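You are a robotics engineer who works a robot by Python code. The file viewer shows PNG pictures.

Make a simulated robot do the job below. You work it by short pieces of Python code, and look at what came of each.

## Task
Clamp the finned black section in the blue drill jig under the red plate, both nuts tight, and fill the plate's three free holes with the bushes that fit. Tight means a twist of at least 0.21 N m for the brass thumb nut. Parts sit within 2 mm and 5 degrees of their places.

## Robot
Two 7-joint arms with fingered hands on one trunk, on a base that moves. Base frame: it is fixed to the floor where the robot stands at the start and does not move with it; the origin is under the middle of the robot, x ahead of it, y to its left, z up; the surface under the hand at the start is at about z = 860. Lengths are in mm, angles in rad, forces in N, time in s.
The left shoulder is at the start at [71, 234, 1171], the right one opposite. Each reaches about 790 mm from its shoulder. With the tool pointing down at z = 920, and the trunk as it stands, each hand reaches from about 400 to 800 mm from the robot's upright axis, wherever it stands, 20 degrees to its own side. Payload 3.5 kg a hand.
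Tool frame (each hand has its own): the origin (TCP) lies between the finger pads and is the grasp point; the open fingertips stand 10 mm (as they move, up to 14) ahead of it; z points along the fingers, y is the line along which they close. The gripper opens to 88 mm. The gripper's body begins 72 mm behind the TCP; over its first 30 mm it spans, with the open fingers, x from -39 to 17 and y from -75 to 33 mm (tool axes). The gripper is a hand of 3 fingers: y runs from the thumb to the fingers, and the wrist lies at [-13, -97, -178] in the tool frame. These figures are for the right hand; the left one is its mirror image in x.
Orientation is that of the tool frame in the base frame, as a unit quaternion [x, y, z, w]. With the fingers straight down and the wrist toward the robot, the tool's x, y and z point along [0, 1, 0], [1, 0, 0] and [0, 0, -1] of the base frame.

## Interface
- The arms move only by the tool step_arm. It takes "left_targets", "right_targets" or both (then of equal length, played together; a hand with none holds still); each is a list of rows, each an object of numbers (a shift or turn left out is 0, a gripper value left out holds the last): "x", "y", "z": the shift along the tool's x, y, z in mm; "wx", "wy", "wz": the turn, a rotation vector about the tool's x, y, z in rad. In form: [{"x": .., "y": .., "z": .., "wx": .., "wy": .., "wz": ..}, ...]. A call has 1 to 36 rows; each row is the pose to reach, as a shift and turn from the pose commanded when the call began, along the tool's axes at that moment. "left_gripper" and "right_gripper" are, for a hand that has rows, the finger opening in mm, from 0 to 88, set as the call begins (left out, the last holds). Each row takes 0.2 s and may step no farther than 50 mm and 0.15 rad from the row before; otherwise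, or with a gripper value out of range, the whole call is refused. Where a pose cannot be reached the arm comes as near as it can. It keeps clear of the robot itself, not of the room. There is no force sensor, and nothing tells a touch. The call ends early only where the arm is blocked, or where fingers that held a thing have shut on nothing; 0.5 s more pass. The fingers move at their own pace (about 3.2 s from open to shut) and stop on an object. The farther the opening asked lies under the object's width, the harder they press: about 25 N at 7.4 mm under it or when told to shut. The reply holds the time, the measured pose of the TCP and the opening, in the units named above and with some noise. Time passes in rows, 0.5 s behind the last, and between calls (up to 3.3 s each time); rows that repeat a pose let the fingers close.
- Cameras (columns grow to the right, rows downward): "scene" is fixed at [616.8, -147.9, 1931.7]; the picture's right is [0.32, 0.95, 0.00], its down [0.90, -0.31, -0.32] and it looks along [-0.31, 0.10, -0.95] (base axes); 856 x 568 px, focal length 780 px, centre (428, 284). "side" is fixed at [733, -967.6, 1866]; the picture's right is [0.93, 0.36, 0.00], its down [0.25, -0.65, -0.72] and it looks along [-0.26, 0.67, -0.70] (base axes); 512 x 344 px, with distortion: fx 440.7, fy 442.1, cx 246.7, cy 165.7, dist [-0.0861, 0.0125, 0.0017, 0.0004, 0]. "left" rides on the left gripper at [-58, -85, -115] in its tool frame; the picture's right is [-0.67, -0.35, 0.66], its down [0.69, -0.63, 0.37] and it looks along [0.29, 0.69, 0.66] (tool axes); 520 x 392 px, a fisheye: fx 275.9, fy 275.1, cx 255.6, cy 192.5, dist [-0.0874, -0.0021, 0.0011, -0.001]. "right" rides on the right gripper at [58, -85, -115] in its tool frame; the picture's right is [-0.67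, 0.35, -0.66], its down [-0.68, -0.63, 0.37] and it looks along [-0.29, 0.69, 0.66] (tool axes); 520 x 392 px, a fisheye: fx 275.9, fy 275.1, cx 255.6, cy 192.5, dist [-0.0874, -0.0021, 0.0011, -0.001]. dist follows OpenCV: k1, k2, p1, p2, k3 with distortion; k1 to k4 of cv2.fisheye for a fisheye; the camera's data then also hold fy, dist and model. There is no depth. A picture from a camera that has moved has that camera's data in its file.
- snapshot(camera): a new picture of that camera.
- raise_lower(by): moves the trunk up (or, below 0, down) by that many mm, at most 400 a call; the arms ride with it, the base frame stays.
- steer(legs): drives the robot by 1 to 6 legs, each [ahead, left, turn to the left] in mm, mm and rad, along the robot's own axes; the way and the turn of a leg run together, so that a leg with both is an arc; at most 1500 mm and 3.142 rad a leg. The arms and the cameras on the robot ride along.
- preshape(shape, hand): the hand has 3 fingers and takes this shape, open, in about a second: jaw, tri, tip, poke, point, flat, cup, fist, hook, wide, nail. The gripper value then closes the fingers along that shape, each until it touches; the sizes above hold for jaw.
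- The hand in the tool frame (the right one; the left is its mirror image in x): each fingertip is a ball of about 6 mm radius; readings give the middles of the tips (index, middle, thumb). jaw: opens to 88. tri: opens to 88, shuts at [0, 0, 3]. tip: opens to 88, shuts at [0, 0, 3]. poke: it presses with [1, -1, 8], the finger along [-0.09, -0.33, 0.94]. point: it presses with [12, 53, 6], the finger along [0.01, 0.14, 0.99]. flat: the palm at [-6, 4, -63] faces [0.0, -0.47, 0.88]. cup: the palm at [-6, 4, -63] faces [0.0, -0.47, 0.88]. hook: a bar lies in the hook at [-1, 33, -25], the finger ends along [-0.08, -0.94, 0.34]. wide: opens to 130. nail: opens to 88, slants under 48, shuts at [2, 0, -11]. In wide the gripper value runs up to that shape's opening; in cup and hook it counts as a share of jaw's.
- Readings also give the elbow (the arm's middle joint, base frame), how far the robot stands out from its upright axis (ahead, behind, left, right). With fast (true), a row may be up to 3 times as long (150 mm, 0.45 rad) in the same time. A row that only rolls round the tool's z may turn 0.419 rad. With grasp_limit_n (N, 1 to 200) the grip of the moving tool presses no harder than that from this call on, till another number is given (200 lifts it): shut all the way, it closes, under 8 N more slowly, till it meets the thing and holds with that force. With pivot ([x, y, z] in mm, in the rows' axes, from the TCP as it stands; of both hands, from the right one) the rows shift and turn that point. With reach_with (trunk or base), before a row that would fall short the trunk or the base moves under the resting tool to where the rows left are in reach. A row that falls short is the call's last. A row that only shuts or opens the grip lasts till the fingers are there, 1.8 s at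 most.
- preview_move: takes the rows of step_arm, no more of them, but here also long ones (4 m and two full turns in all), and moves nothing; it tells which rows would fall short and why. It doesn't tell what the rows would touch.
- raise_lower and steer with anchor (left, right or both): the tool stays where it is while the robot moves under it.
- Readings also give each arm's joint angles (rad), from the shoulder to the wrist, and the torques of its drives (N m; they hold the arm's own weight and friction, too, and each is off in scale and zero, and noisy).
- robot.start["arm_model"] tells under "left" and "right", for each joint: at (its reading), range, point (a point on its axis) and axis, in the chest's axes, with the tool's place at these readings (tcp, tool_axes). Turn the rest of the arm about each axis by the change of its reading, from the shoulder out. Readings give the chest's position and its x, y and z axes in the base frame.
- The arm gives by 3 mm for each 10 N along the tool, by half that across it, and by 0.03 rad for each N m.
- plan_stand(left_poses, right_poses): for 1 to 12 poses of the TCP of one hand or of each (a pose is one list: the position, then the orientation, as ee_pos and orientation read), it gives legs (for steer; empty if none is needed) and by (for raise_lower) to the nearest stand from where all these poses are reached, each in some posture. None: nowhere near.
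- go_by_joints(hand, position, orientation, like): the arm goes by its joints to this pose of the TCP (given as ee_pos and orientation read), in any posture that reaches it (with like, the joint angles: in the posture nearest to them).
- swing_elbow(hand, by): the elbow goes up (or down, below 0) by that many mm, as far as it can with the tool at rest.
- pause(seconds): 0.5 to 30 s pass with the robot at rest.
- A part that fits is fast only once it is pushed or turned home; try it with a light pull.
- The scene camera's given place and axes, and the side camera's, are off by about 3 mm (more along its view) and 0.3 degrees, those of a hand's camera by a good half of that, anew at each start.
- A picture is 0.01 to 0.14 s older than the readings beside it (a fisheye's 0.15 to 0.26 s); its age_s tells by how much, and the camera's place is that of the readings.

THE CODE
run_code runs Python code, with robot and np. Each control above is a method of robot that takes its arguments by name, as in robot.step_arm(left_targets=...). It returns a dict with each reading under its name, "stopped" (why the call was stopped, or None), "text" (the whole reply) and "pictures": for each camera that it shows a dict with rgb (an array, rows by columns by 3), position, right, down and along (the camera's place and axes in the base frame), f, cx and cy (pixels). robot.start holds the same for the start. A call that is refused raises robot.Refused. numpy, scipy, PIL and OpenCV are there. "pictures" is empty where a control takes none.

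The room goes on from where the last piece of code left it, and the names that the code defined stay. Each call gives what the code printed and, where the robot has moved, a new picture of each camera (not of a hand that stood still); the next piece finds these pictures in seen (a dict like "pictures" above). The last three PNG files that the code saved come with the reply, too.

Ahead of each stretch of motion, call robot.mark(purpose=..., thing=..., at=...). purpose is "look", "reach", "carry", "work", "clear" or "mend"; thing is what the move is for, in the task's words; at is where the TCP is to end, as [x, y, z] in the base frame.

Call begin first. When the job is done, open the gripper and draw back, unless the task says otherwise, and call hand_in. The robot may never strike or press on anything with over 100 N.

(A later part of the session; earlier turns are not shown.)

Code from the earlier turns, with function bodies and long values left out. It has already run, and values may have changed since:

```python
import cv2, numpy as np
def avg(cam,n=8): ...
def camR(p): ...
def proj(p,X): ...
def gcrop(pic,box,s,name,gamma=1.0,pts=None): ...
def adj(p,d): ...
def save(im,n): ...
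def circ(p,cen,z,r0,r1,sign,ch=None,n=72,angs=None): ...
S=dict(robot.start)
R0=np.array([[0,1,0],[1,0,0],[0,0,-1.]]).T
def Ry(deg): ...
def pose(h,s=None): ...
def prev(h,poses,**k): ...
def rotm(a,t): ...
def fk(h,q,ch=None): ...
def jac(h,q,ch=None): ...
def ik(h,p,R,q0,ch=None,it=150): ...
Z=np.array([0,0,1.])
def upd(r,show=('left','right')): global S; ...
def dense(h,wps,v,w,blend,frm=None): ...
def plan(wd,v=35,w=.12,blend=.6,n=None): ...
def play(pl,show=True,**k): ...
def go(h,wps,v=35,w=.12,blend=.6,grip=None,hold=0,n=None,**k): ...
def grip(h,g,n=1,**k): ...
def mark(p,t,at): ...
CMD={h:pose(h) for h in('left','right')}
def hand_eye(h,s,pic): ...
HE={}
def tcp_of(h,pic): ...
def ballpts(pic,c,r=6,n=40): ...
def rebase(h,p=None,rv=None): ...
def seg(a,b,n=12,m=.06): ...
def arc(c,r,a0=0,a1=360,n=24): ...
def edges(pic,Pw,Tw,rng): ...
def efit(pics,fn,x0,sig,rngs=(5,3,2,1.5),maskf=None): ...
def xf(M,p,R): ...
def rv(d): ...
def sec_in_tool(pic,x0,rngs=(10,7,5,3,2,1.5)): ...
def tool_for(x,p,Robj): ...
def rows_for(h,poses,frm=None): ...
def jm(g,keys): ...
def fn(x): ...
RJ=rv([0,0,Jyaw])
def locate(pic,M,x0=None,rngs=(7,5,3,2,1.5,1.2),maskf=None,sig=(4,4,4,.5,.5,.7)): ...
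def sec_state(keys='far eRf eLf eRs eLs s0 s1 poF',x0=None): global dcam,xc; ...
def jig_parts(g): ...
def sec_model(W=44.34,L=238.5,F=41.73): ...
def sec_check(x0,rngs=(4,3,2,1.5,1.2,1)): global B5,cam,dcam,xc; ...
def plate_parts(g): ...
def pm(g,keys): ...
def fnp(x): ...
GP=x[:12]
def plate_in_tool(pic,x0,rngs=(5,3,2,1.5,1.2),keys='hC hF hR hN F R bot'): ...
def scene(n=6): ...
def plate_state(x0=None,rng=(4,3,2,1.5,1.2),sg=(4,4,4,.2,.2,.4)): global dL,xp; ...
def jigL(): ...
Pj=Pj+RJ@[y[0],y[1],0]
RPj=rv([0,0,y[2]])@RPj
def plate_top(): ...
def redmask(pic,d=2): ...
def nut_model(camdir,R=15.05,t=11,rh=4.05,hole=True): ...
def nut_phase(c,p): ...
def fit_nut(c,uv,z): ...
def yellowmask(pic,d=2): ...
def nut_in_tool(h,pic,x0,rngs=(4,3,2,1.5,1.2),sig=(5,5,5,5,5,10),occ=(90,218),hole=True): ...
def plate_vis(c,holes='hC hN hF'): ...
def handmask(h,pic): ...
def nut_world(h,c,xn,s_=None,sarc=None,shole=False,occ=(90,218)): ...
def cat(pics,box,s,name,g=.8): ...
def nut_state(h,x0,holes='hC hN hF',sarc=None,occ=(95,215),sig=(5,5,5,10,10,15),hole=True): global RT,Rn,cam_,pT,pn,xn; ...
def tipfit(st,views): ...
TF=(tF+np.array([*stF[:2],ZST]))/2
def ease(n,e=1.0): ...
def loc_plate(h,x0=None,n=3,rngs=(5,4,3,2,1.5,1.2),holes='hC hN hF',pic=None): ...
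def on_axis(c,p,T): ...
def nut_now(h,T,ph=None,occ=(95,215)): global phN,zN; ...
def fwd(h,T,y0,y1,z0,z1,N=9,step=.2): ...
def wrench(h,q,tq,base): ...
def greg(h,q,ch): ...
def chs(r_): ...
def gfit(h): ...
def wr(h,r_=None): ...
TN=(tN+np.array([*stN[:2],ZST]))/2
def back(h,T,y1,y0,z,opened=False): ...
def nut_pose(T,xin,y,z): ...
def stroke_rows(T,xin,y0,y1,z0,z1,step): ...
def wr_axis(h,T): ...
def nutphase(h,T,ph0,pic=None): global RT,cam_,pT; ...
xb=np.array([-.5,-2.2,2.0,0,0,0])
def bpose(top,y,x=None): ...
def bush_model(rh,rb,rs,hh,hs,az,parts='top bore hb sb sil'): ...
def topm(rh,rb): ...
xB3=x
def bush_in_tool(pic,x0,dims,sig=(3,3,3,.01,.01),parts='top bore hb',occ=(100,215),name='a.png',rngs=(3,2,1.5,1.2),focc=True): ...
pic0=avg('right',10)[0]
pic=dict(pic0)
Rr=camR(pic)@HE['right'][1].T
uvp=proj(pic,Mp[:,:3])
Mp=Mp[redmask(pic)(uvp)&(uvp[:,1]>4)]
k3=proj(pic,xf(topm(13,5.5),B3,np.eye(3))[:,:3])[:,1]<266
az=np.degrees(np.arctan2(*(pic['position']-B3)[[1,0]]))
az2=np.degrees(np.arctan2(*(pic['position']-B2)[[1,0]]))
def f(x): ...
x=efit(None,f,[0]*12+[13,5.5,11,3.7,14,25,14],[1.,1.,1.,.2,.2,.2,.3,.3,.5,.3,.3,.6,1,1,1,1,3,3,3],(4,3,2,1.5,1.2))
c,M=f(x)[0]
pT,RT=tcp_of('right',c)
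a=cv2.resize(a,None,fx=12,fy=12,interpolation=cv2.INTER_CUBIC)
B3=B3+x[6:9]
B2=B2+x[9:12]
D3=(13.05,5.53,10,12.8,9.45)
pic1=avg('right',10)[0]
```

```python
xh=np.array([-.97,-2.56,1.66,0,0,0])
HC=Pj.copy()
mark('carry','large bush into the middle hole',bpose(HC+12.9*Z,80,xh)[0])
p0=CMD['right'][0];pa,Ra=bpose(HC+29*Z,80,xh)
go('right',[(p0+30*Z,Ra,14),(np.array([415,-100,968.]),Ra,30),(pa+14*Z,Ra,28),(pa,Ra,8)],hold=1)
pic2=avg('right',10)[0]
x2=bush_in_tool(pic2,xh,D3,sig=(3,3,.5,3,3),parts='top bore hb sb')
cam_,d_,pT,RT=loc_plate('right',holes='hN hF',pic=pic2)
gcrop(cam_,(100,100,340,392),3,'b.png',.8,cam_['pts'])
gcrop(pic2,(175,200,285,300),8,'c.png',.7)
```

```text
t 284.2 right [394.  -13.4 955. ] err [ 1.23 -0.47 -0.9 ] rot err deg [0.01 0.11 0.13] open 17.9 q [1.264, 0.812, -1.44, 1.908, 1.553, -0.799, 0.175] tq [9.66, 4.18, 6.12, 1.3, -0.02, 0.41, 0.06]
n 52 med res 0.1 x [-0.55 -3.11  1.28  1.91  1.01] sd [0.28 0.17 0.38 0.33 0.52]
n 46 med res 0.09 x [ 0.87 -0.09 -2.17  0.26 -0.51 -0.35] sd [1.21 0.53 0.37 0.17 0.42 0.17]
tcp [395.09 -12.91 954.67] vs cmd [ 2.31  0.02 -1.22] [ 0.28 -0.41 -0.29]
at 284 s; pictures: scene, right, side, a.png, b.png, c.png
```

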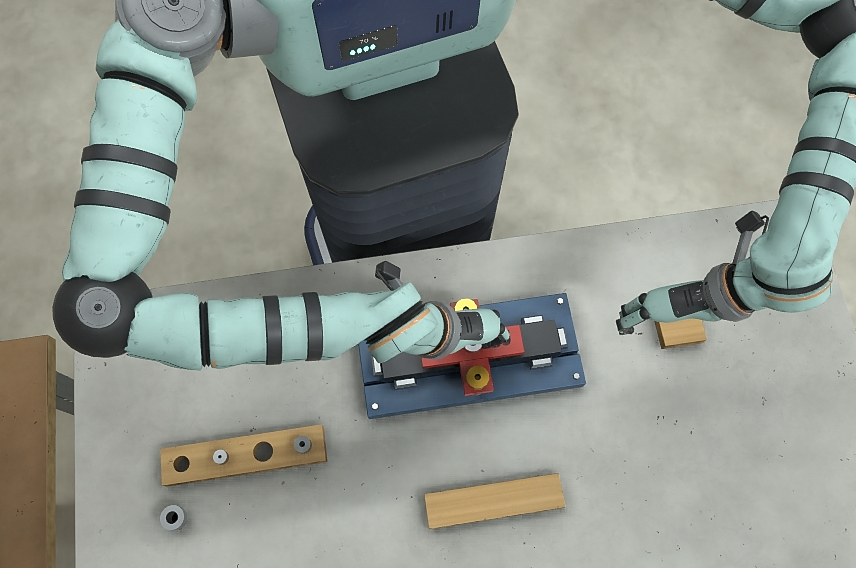

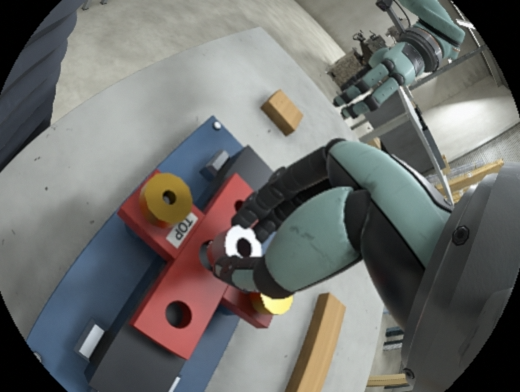

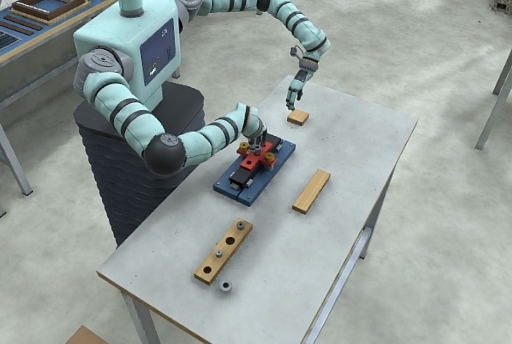

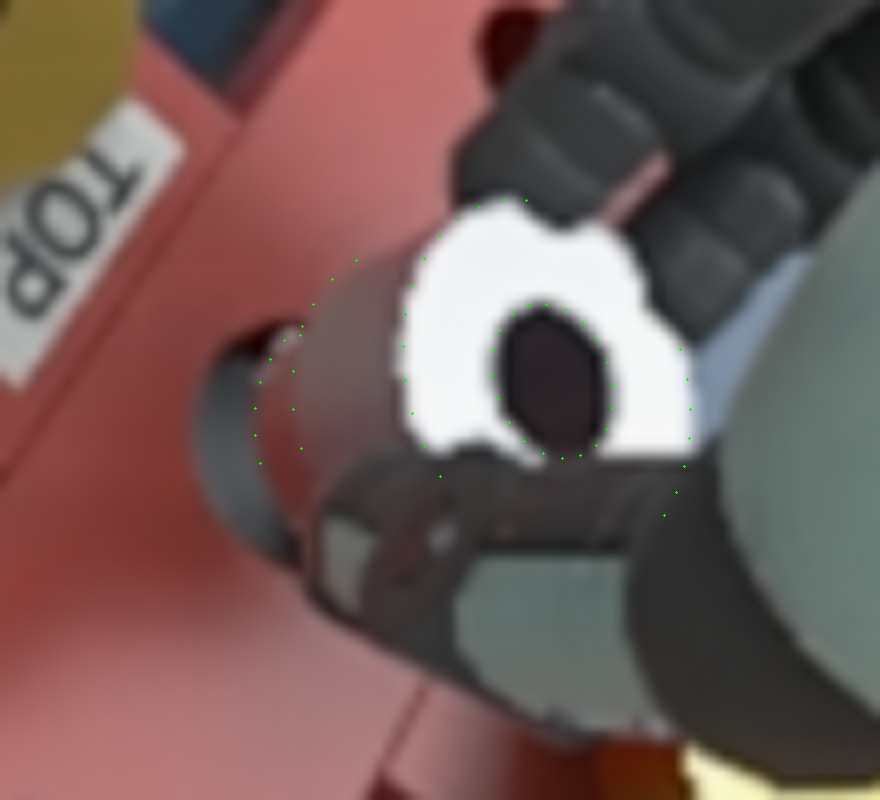

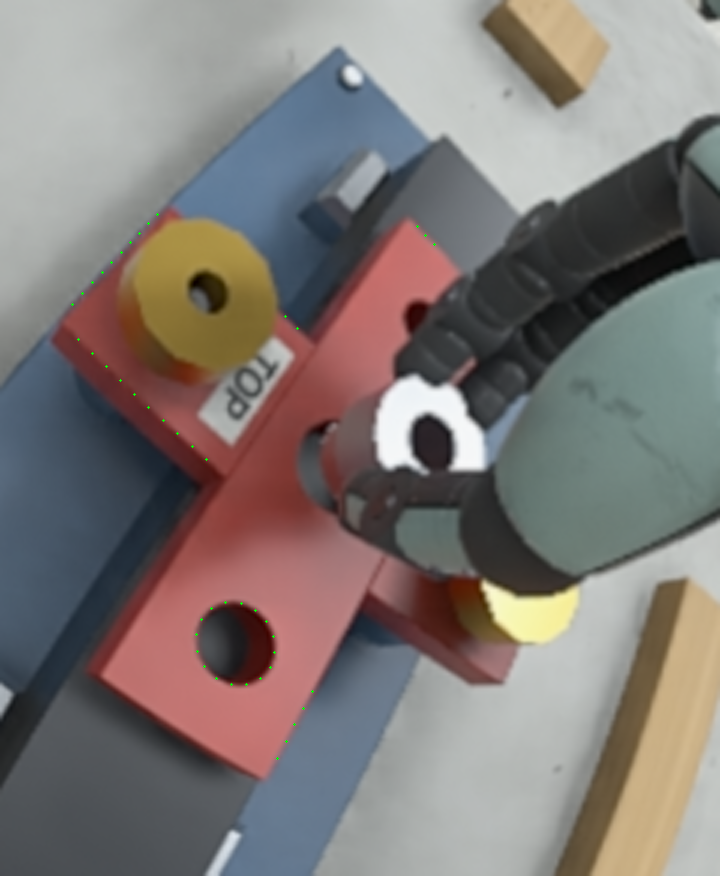

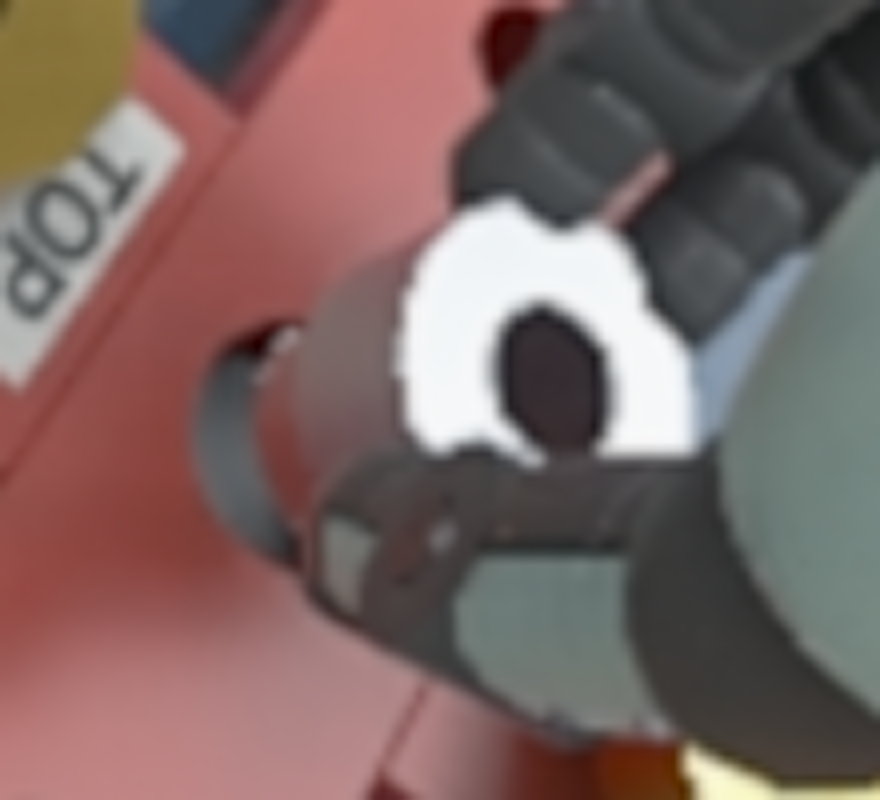

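```python
picL=avg('left',12)[0]
cL,dL,pL,RL=loc_plate('left',holes='hN',pic=picL)
c_=proj(cL,HC+15*Z)[0].astype(int);box=(c_[0]-50,c_[1]-45,c_[0]+50,c_[1]+45)
Rb=RT@R0.T;pb=pT+Rb@x2[:3];RB=Rb@rv([x2[3],x2[4],0])
print('top',RJ.T@(pb-HC),'bottom',RJ.T@(pb-22.25*RB[:,2]-HC))
azL=np.degrees(np.arctan2(*(cL['position']-pb)[[1,0]]))
gcrop(cL,box,9,'a.png',.8,np.vstack([cL['pts'],proj(cL,xf(bush_model(*D3,azL),pb,RB)[:,:3])]));gcrop(cL,box,9,'c.png',.7)
s_=scene(8);c_=proj(s_,pb)[0].astype(int);gcrop(s_,(c_[0]-35,c_[1]-30,c_[0]+35,c_[1]+30),10,'b.png',.8,proj(s_,xf(topm(13,5.5),pb,RB)[:,:3]))
```

```text
n 90 med res 0.17 x [-0.08  0.59  1.14  0.34  0.96  0.34] sd [1.33 0.61 1.09 0.16 0.2  0.2 ]
tcp [448.54 201.52 989.93] vs cmd [-1.46  1.52 -0.07] [0.11 0.96 0.37]
top [ 2.81  0.83 27.42] bottom [2.2  0.57 5.18]
at 284 s; pictures: a.png, c.png, b.png
```

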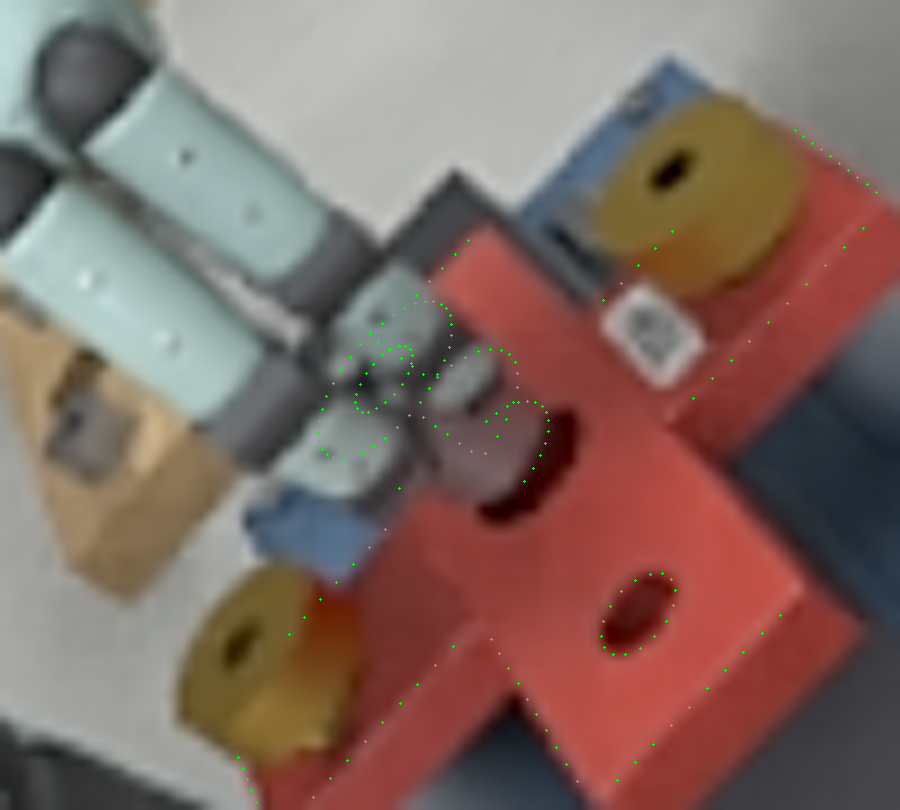

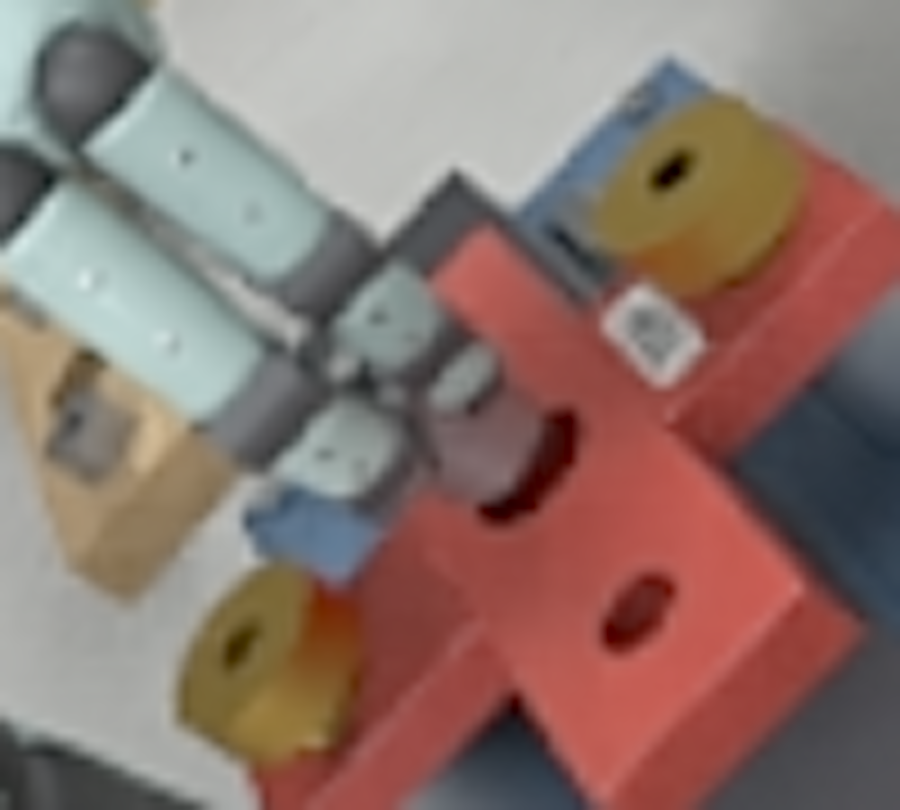

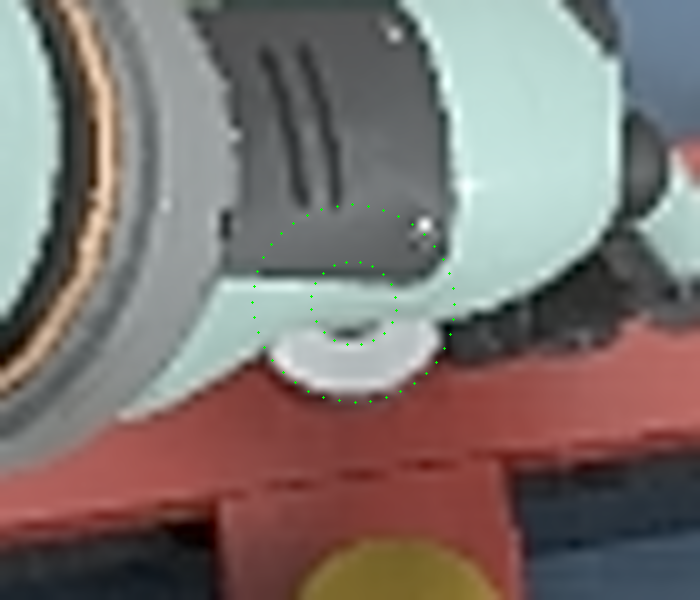

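```python
def keep(c,M,mf): return M[mf(proj(c,M[:,:3]))]
def azof(c,p): return np.degrees(np.arctan2(*(c['position']-p)[[1,0]]))
def sil(r,z0,z1,az,sides=(-1,1),n=5):
    return np.vstack([seg(np.array([r*np.cos(np.radians(az+s_*88)),r*np.sin(np.radians(az+s_*88)),z0]),np.array([r*np.cos(np.radians(az+s_*88)),r*np.sin(np.radians(az+s_*88)),z1]),n,0) for s_ in sides])
def unocc(c,M,cyl):
    ok=np.ones(len(M),bool)
    for (q,r,z0,z1) in cyl:
        for zz in np.linspace(z0,z1,8):
            d=c['position']-M[:,:3];t=(zz-M[:,2])/d[:,2];P=M[:,:3]+d*t[:,None]
            ok&=~((t>0)&(np.hypot(*(P[:,:2]-q[:2]).T)<r))
    return M[ok]
NUTC=[(TF,17,934,945.5),(TN,17,934,945.5)]
cR=cam_;aR=azof(cR,pb);aS=azof(s_,pb)
PR=unocc(cR,keep(cR,plate_vis(cR,'hF'),handmask('right',cR)),NUTC);PR=np.vstack([PR,arc(HC,GP[6],aR-75,aR+25,16)])
PL=unocc(cL,keep(cL,plate_vis(cL,'hN'),redmask(cL)),NUTC+[(HC,22,940,990)]);PL=np.vstack([PL,arc(HC,GP[6],azL-95,azL+95,16)])
PS=np.vstack([xf(seg((GP[1],GP[0],0),(GP[11],GP[0],0),8,.12),Pj,RPj),xf(seg((GP[1],-GP[0],0),(GP[11],-GP[0],0),8,.12),Pj,RPj)])
cR0=dict(pic2);cR0['position']=cR['position']
def f(x):
    p=HC+RJ@x[:3];R=RJ@rv([x[3],x[4],0])@RJ.T
    a=adj(cR0,np.r_[x[5:8],np.radians(x[8:11])]);b=adj(cL,np.r_[x[11:14],np.radians(x[14:17])])
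    rs,L=x[17],x[18]
    mR=np.vstack([arc((0,0,0),13.05,aR-100,aR-20,10),arc((0,0,0),5.53,aR+70,aR+350,16),arc((0,0,-12.8),13.05,aR-80,aR-10,8),arc((0,0,-L),rs,aR-40,aR+15,8)])
    mL=np.vstack([arc((0,0,-L),rs,azL-60,azL+60,10),sil(rs,-17,-21,azL)])
    mS=arc((0,0,0),13.05,aS-45,aS+45,10)
    return [(a,np.vstack([PR,xf(mR,p,R)])),(b,np.vstack([PL,xf(mL,p,R)])),(s_,xf(mS,p,R))]
x=efit(None,f,[2.3,.6,27.6,0,0]+[0]*12+[10,22.5],[3,3,3,3,3,3,3,3,.15,.15,.15,2,2,2,.3,.3,.3,.3,2],(3,2,1.5,1.2))
R=rv([x[3],x[4],0]);print('bottom',x[:3]-x[18]*R[:,2])
(a,Ma),(b,Mb),_=f(x);pT,RT=tcp_of('right',a);print('tcp',pT,pT-CMD['right'][0],'in tool',R0@RT.T@(HC+RJ@x[:3]-pT))
gcrop(a,(175,200,285,300),8,'a.png',.8,proj(a,Ma[:,:3]));gcrop(b,box,9,'b.png',.8,proj(b,Mb[:,:3]))
```

```text
n 213 med res 0.1 x [ 2.09  0.44 28.51 -1.36  1.2   0.57  0.14  1.3   0.02 -0.16 -0.02 -1.09 -0.94  1.83  0.38 -0.38 -0.02  9.82 22.5 ] sd [0.12 0.17 0.21 0.84 0.46 0.73 0.29 0.46 0.1  0.28 0.1  1.32 0.76 1.46 0.24 0.27 0.17 0.13 0.28]
bottom [ 1.62 -0.1   6.02]
tcp [394.56 -12.85 955.25] [ 1.78  0.08 -0.64] in tool [-0.93 -2.91  1.81]
at 284 s; pictures: a.png, b.png
```

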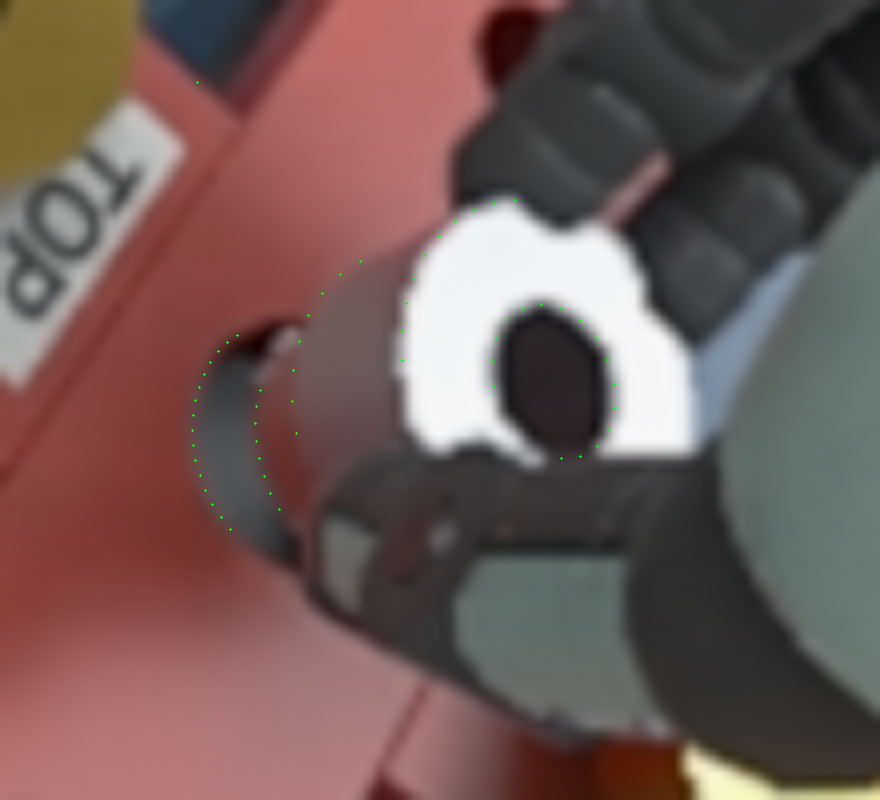

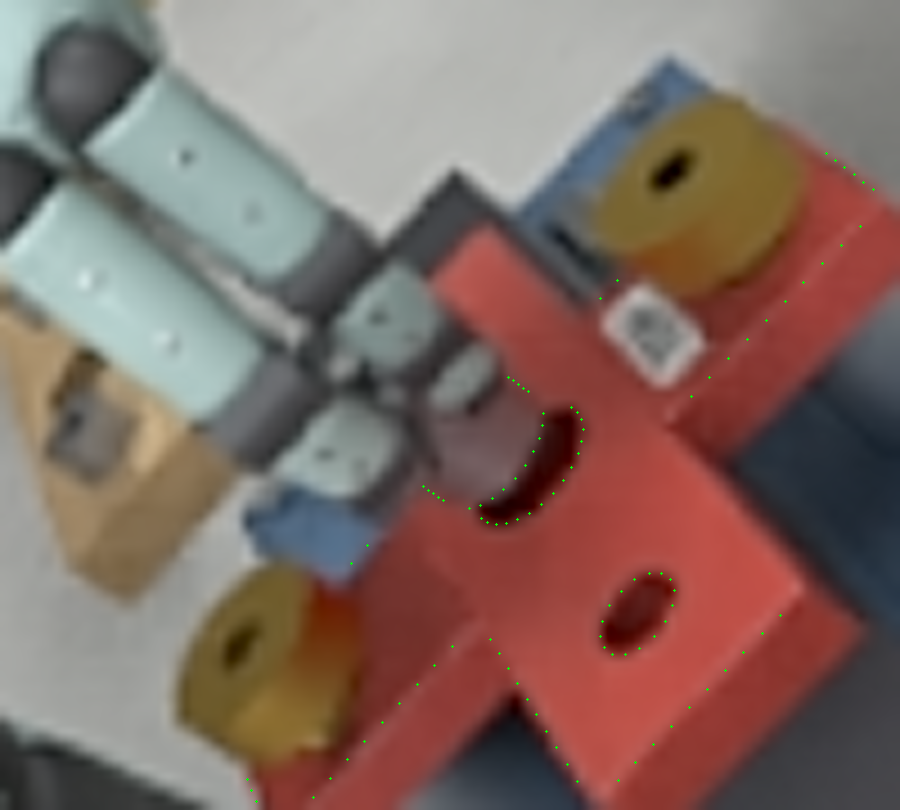

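```python
def aim(H,x,L,zb,k=1.0):
    """new tool pose that puts the shank's end zb over H, from measured state x (top pos in jig axes, tilt)"""
    p=H+RJ@x[:3];R=RJ@rv([x[3],x[4],0])@RJ.T;b=p-L*R[:,2]
    dR=RJ@rv([-k*x[3],-k*x[4],0])@RJ.T
    return H+zb*Z+dR@(pT-b),dR@CMD['right'][1]
CMD['right']=(pT.copy(),CMD['right'][1])
t1=aim(HC,x,22.5,4.5,.7);t2=aim(HC,x,22.5,2.2,.7);t3=aim(HC,x,22.5,1.0,.7)
xprev=x.copy()
play({'right':[t1,t2,t3,t3]})
def measC(z0,shank=True):
    global cR0,cL,s_,pT,RT
    pic=avg('right',10)[0];cR0=dict(pic);cR0['position']=CMD['right'][0]+camR(pic)@HE['right'][1].T@HE['right'][0]
    q=avg('left',12)[0];cL={**cL,'f32':q['f32'],'rgb':q['rgb']};s_=scene(8)
    x=efit(None,f,[0,0,z0,0,0]+[0]*6+list(xprev[11:]),[2,2,2,2,2,3,3,3,.15,.15,.15,.3,.3,.3,.05,.05,.05,.05,.1],(2,1.5,1.2,1))
    R=rv([x[3],x[4],0]);print('bottom',x[:3]-x[18]*R[:,2])
    (a,Ma),(b,Mb),_=f(x);pT,RT=tcp_of('right',a);print('tcp',pT,pT-CMD['right'][0],'in tool',R0@RT.T@(HC+RJ@x[:3]-pT))
    gcrop(a,(175,200,285,300),8,'a.png',.8,proj(a,Ma[:,:3]));gcrop(b,box,9,'b.png',.8,proj(b,Mb[:,:3]));gcrop(a,(175,200,285,300),8,'c.png',.7);return x
PR=PR[:-16];PL=PL[:-16]
x=measC(23.5);print(wr('right'))
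```

```text
t 285.0 right [391.6 -13.  950.2] err [-1.02 -0.25 -0.02] rot err deg [-0.14  0.48  0.13] open 17.9 q [1.243, 0.812, -1.438, 1.915, 1.51, -0.778, 0.178] tq [9.79, 4.49, 6.16, 1.2, 0.02, 0.36, 0.06]
n 180 med res 0.1 x [ 0.81  0.78 22.55  0.29  0.89  0.01 -0.33  0.2  -0.01 -0.05  0.03 -1.09 -0.96  1.9   0.36 -0.37  0.01  9.84 22.53] sd [0.11 0.14 0.16 0.62 0.38 0.41 0.27 0.28 0.1  0.15 0.1  0.25 0.26 0.26 0.04 0.05 0.05 0.05 0.1 ]
bottom [0.46 0.89 0.02]
tcp [392.71 -13.07 950.46] [ 0.08 -0.32  0.25] in tool [-0.05 -3.42  0.61]
(array([-0.67, -1.33,  1.16,  0.02,  0.02,  0.04]), np.float64(0.0548921108919202))
at 285 s; pictures: scene, right, side, a.png, b.png, c.png
```

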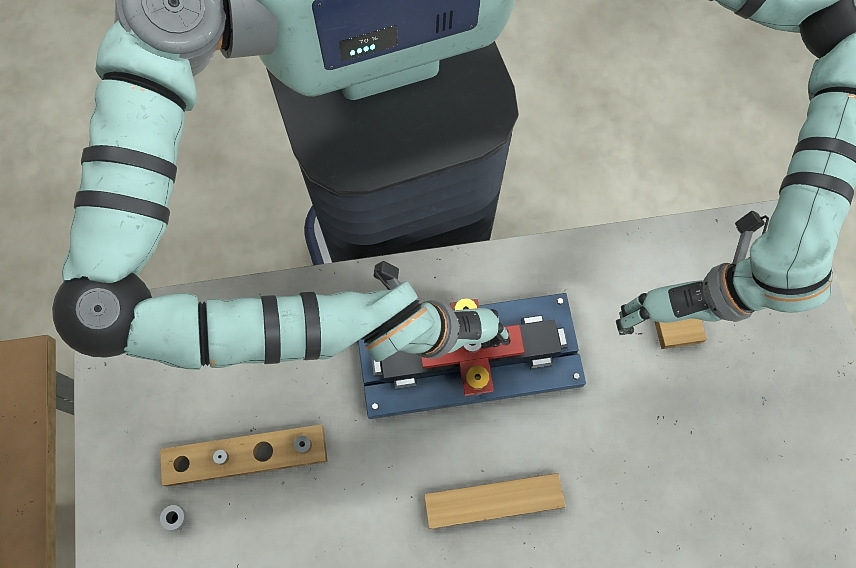

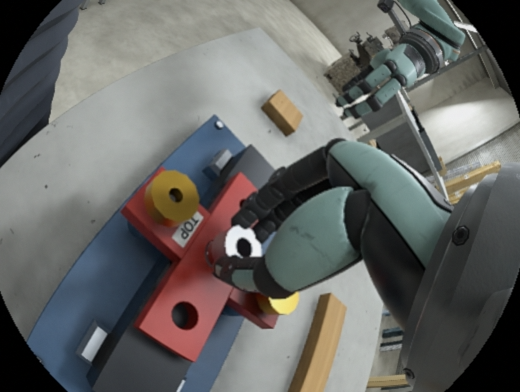

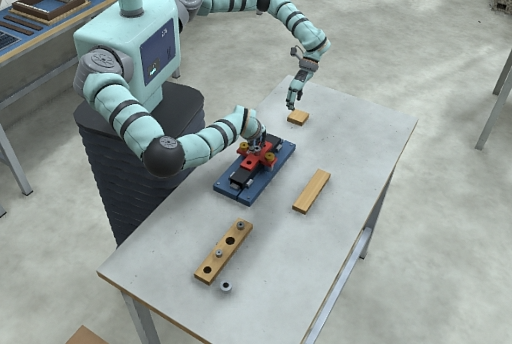

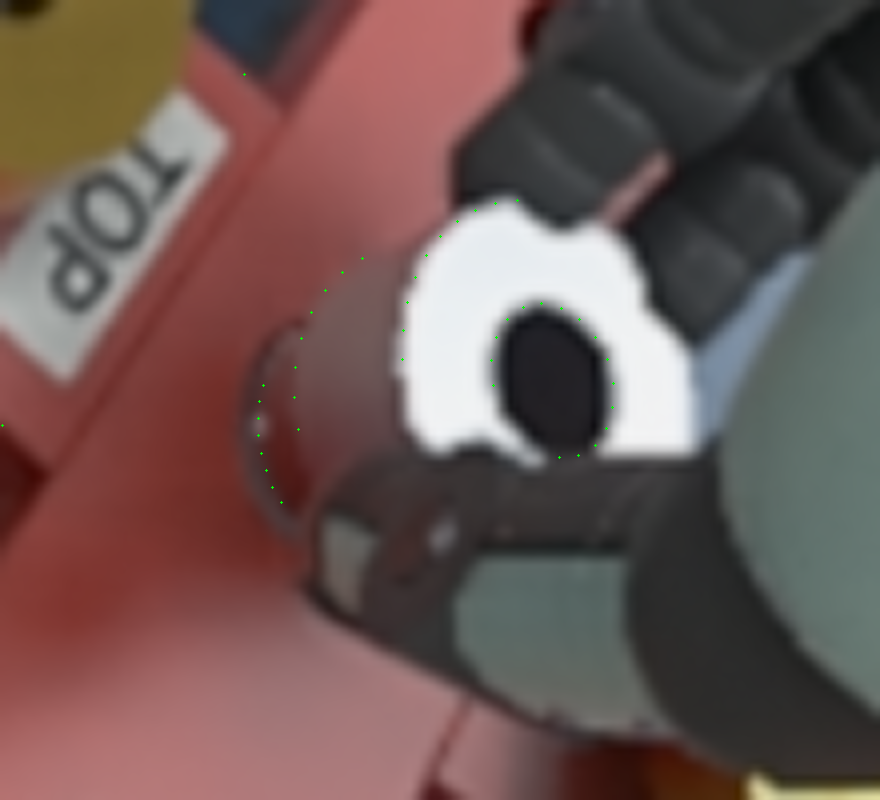

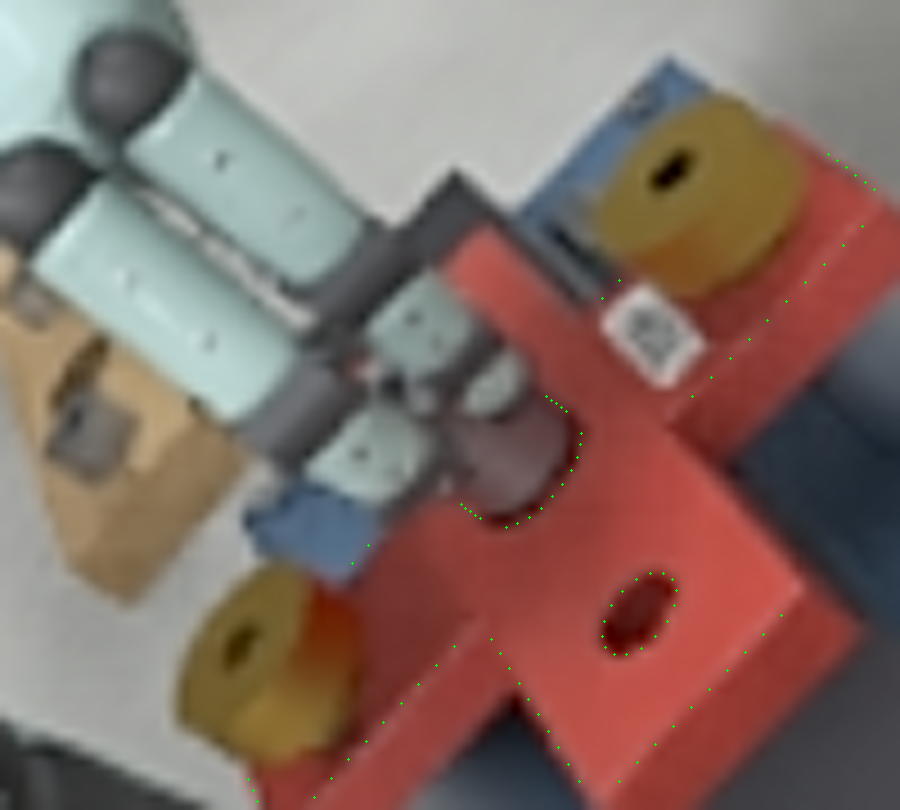

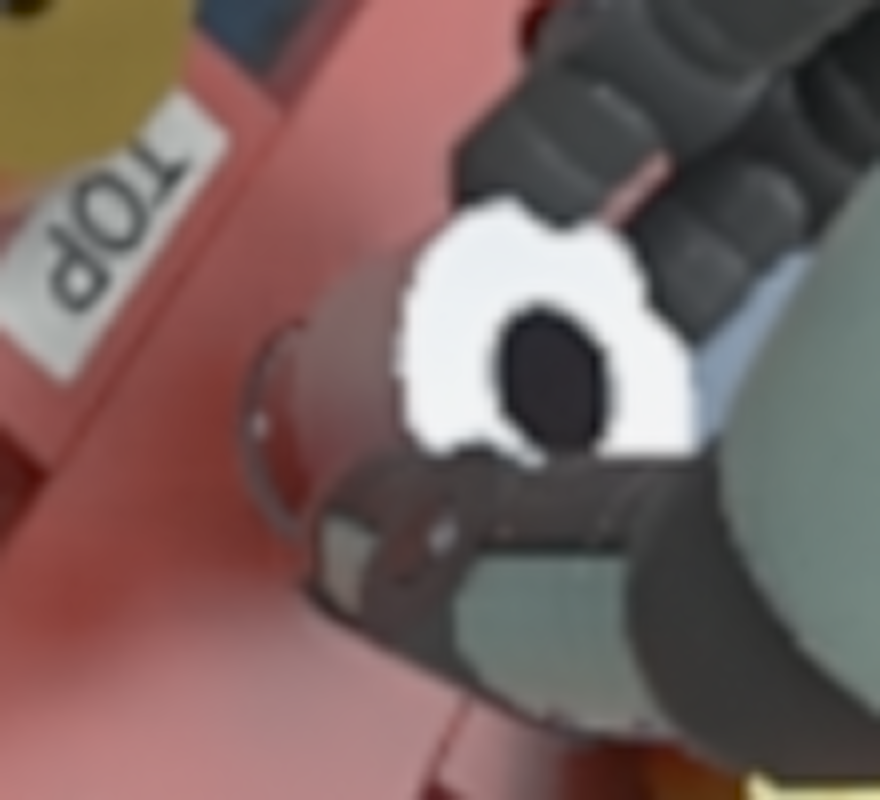

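```python
def borepx(pic,x0,D):
    p,R=tcp_of('right',pic);Rb=R@R0.T;a=np.degrees(np.arctan2(HE['right'][0][0],HE['right'][0][1]))
    M=np.vstack([arc((0,0,0),D[0],a-100,a-20,10),arc((0,0,0),D[1],a+70,a+350,16)])
    return efit(None,lambda x:[(pic,xf(M,p+Rb@x[:3],Rb))],x0[:3],(.15,.15,3),(4,3,2,1.2))
xh=np.array([-.93,-2.91,1.81,0,0,0]);b0=borepx(avg('right',4)[0],xh,D3)
p0,Rc=CMD['right']
play({'right':[(p0-d*Z,Rc) for d in (1.0,2.4,4.0,4.6)]})
b1=borepx(avg('right',4)[0],xh,D3);print(wr('right')[0])
if b1[2]-b0[2]<.8 and abs(wr('right')[0][2])<5:
    play({'right':[(p0-d*Z,Rc) for d in (6.5,9,10.8,11.4,11.4)]})
    b2=borepx(avg('right',4)[0],xh,D3);print(wr('right')[0])
pic=avg('right',8)[0];gcrop(pic,(175,200,285,300),8,'a.png',.7);gcrop(avg('left',8)[0],box,9,'b.png',.7)
cam_,d_,pT,RT=loc_plate('right',holes='hF',pic=pic)
```

```text
n 26 med res 0.12 x [-0.88 -2.98  1.73] sd [0.16 0.1  0.23]
t 286.1 right [392.6 -12.5 945.8] err [-0.02  0.25  0.18] rot err deg [-0.03  0.47  0.13] open 17.9 q [1.234, 0.808, -1.442, 1.909, 1.501, -0.775, 0.175] tq [9.78, 4.75, 6.17, 1.21, 0.02, 0.37, 0.05]
n 26 med res 0.12 x [-0.88 -2.97  1.73] sd [0.16 0.1  0.23]
[-0.71 -1.16  0.93  0.01  0.02  0.03]
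t 287.8 right [391.  -14.  938.5] err [-1.62 -1.25 -0.32] rot err deg [-0.03  0.47  0.13] open 18.6 q [1.22, 0.801, -1.445, 1.899, 1.487, -0.766, 0.168] tq [8.96, 5.11, 5.42, 1.31, -0.02, 0.26, 0.03]
n 26 med res 0.09 x [-0.73 -2.83  2.16] sd [0.33 0.19 0.41]
[-0.69 -1.3   2.73 -0.01  0.03  0.03]
n 48 med res 0.09 x [ 0.14 -0.47 -0.42  0.27  0.07 -0.08] sd [0.45 0.34 0.27 0.14 0.18 0.09]
tcp [392.73 -12.78 938.65] vs cmd [ 0.11 -0.04 -0.16] [0.1  0.3  0.06]
at 288 s; pictures: scene, right, side, a.png, b.png
```

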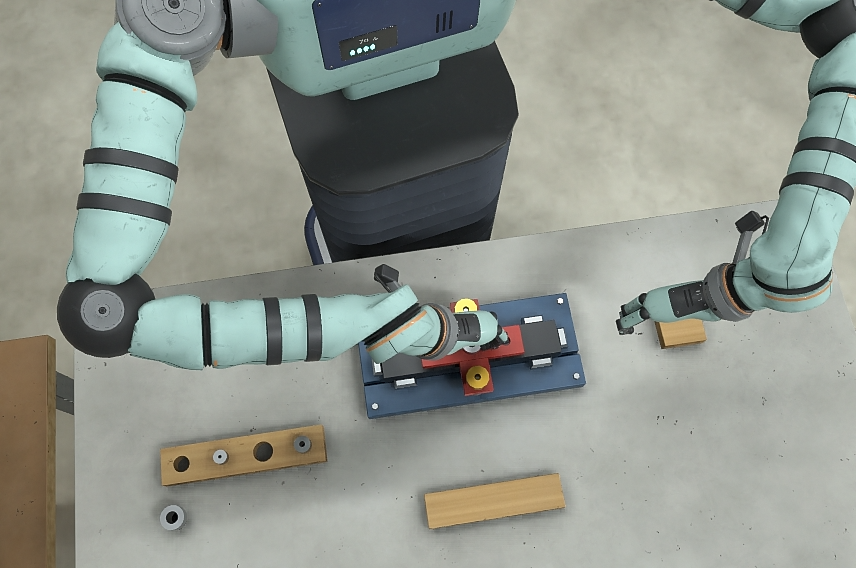

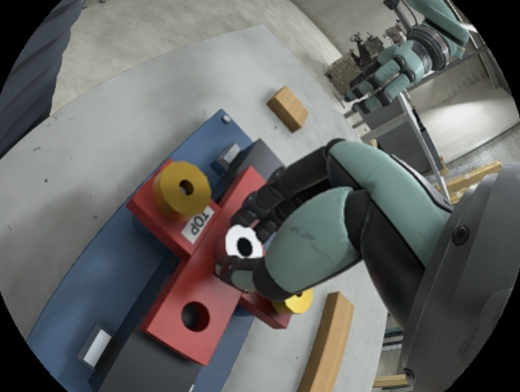

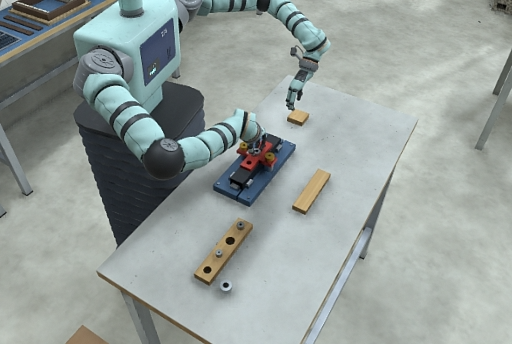

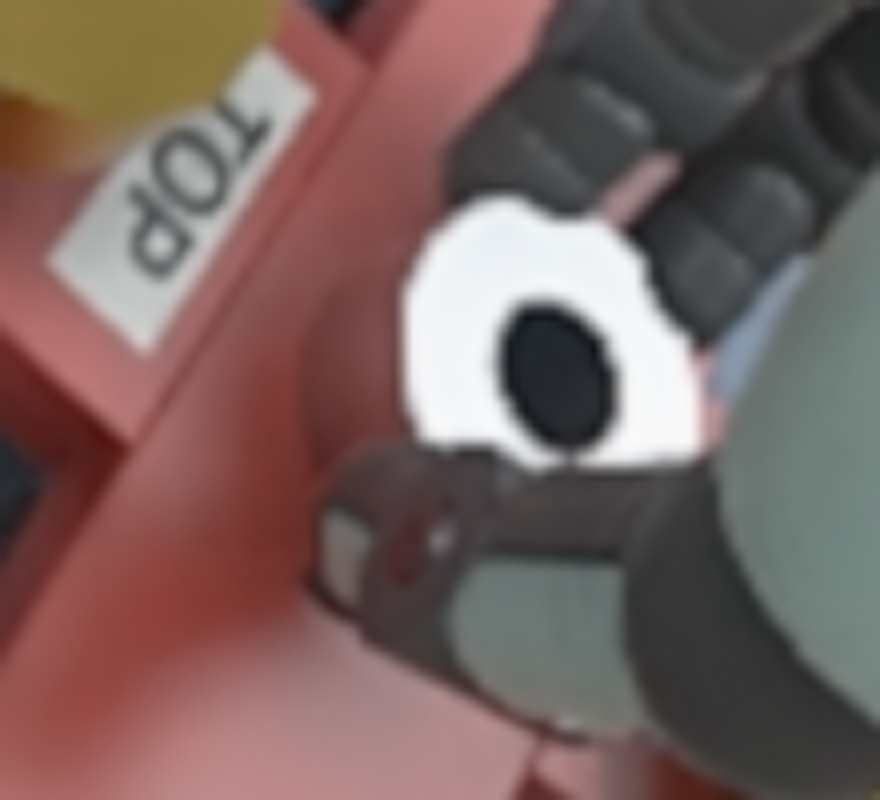

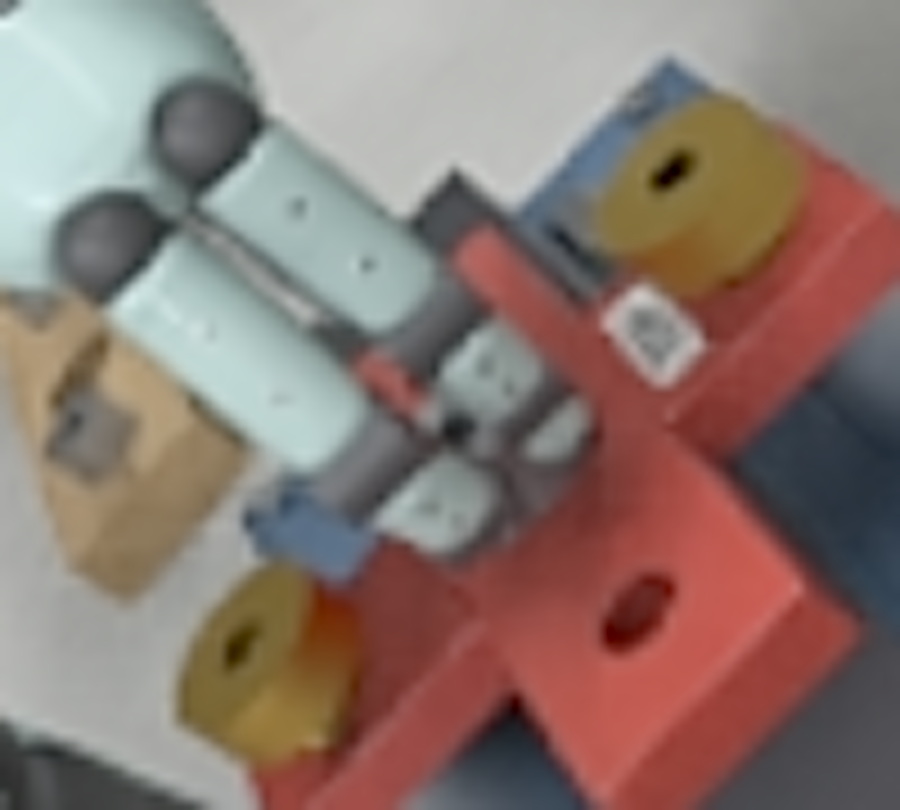

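```python
p0,Rc=CMD['right']
mark('clear','large bush',p0)
grip('right',34,1)
pic=avg('right',8)[0];xs=bush_in_tool(pic,xh,D3,sig=(3,3,3,.01,.01),parts='top bore',focc=False,name='c.png')
cam_,d_,pT,RT=loc_plate('right',holes='hF',pic=pic);print('bush top rel hole',RJ.T@(pT+RT@R0.T@xs[:3]-HC))
mark('reach','middle-sized bush in the rack',bpose(B2,35)[0])
pa,Ra=bpose(B2+18*Z,35)
pl=plan({'right':[(p0+24*Z,Ry(80),12),(np.array([410,-110,960.]),Ry(62),35),(pa+10*Z,Ra,35),(pa,Ra,12)]},35,.12,.6);pl['right']+=[pl['right'][-1]]
t=prev('right',pl['right'])['text'];print(t[:200])
if t.startswith('every'):
    play(pl)
    pic=avg('right',10)[0];gcrop(pic,(140,180,290,330),6,'a.png',.8,proj(pic,xf(topm(11,3.75),B2,np.eye(3))[:,:3]))
```

```text
t 289.1 right [391.4 -13.5 938. ] err [-1.22 -0.75 -0.82] rot err deg [-0.14  0.48  0.13] open 33.7 q [1.218, 0.801, -1.445, 1.899, 1.484, -0.766, 0.168] tq [9.82, 4.98, 5.89, 1.19, 0.08, 0.32, 0.04]
[[5.1, 22.5, 4.2], [-10.2, 22.8, 2.9], [0.3, -23.6, 2.0]]
n 47 med res 0.09 x [-0.4 -3.3  2.7  0.   0. ] sd [0.28 0.18 0.36 0.01 0.01]
n 46 med res 0.08 x [-0.26 -0.49 -1.17  0.2   0.07 -0.17] sd [0.47 0.34 0.27 0.14 0.19 0.1 ]
tcp [392.45 -13.06 937.81] vs cmd [-0.18 -0.31 -1.01] [0.08 0.42 0.02]
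bush top rel hole [ 0.42  0.34 11.96]
every row is in reach
right fingertips at the last pose, as now bent (base frame): [[455.0, -246.0, 907.0], [464.0, -258.0, 908.0], [420.0, -276.0, 909.0]]
t 292.9 right [ 439.1 -262.9  911. ] err [-0.98 -0.39 -1.  ] rot err deg [ 0.21  0.15 -0.03] open 34.0 q [0.925, 1.353, -1.36, 1.962, 1.112, -0.572, 0.656] tq [6.99, 8.5, 5.43, 0.93, -0.06, 0.25, 0.04]
at 293 s; pictures: scene, right, side, c.png, a.png
```

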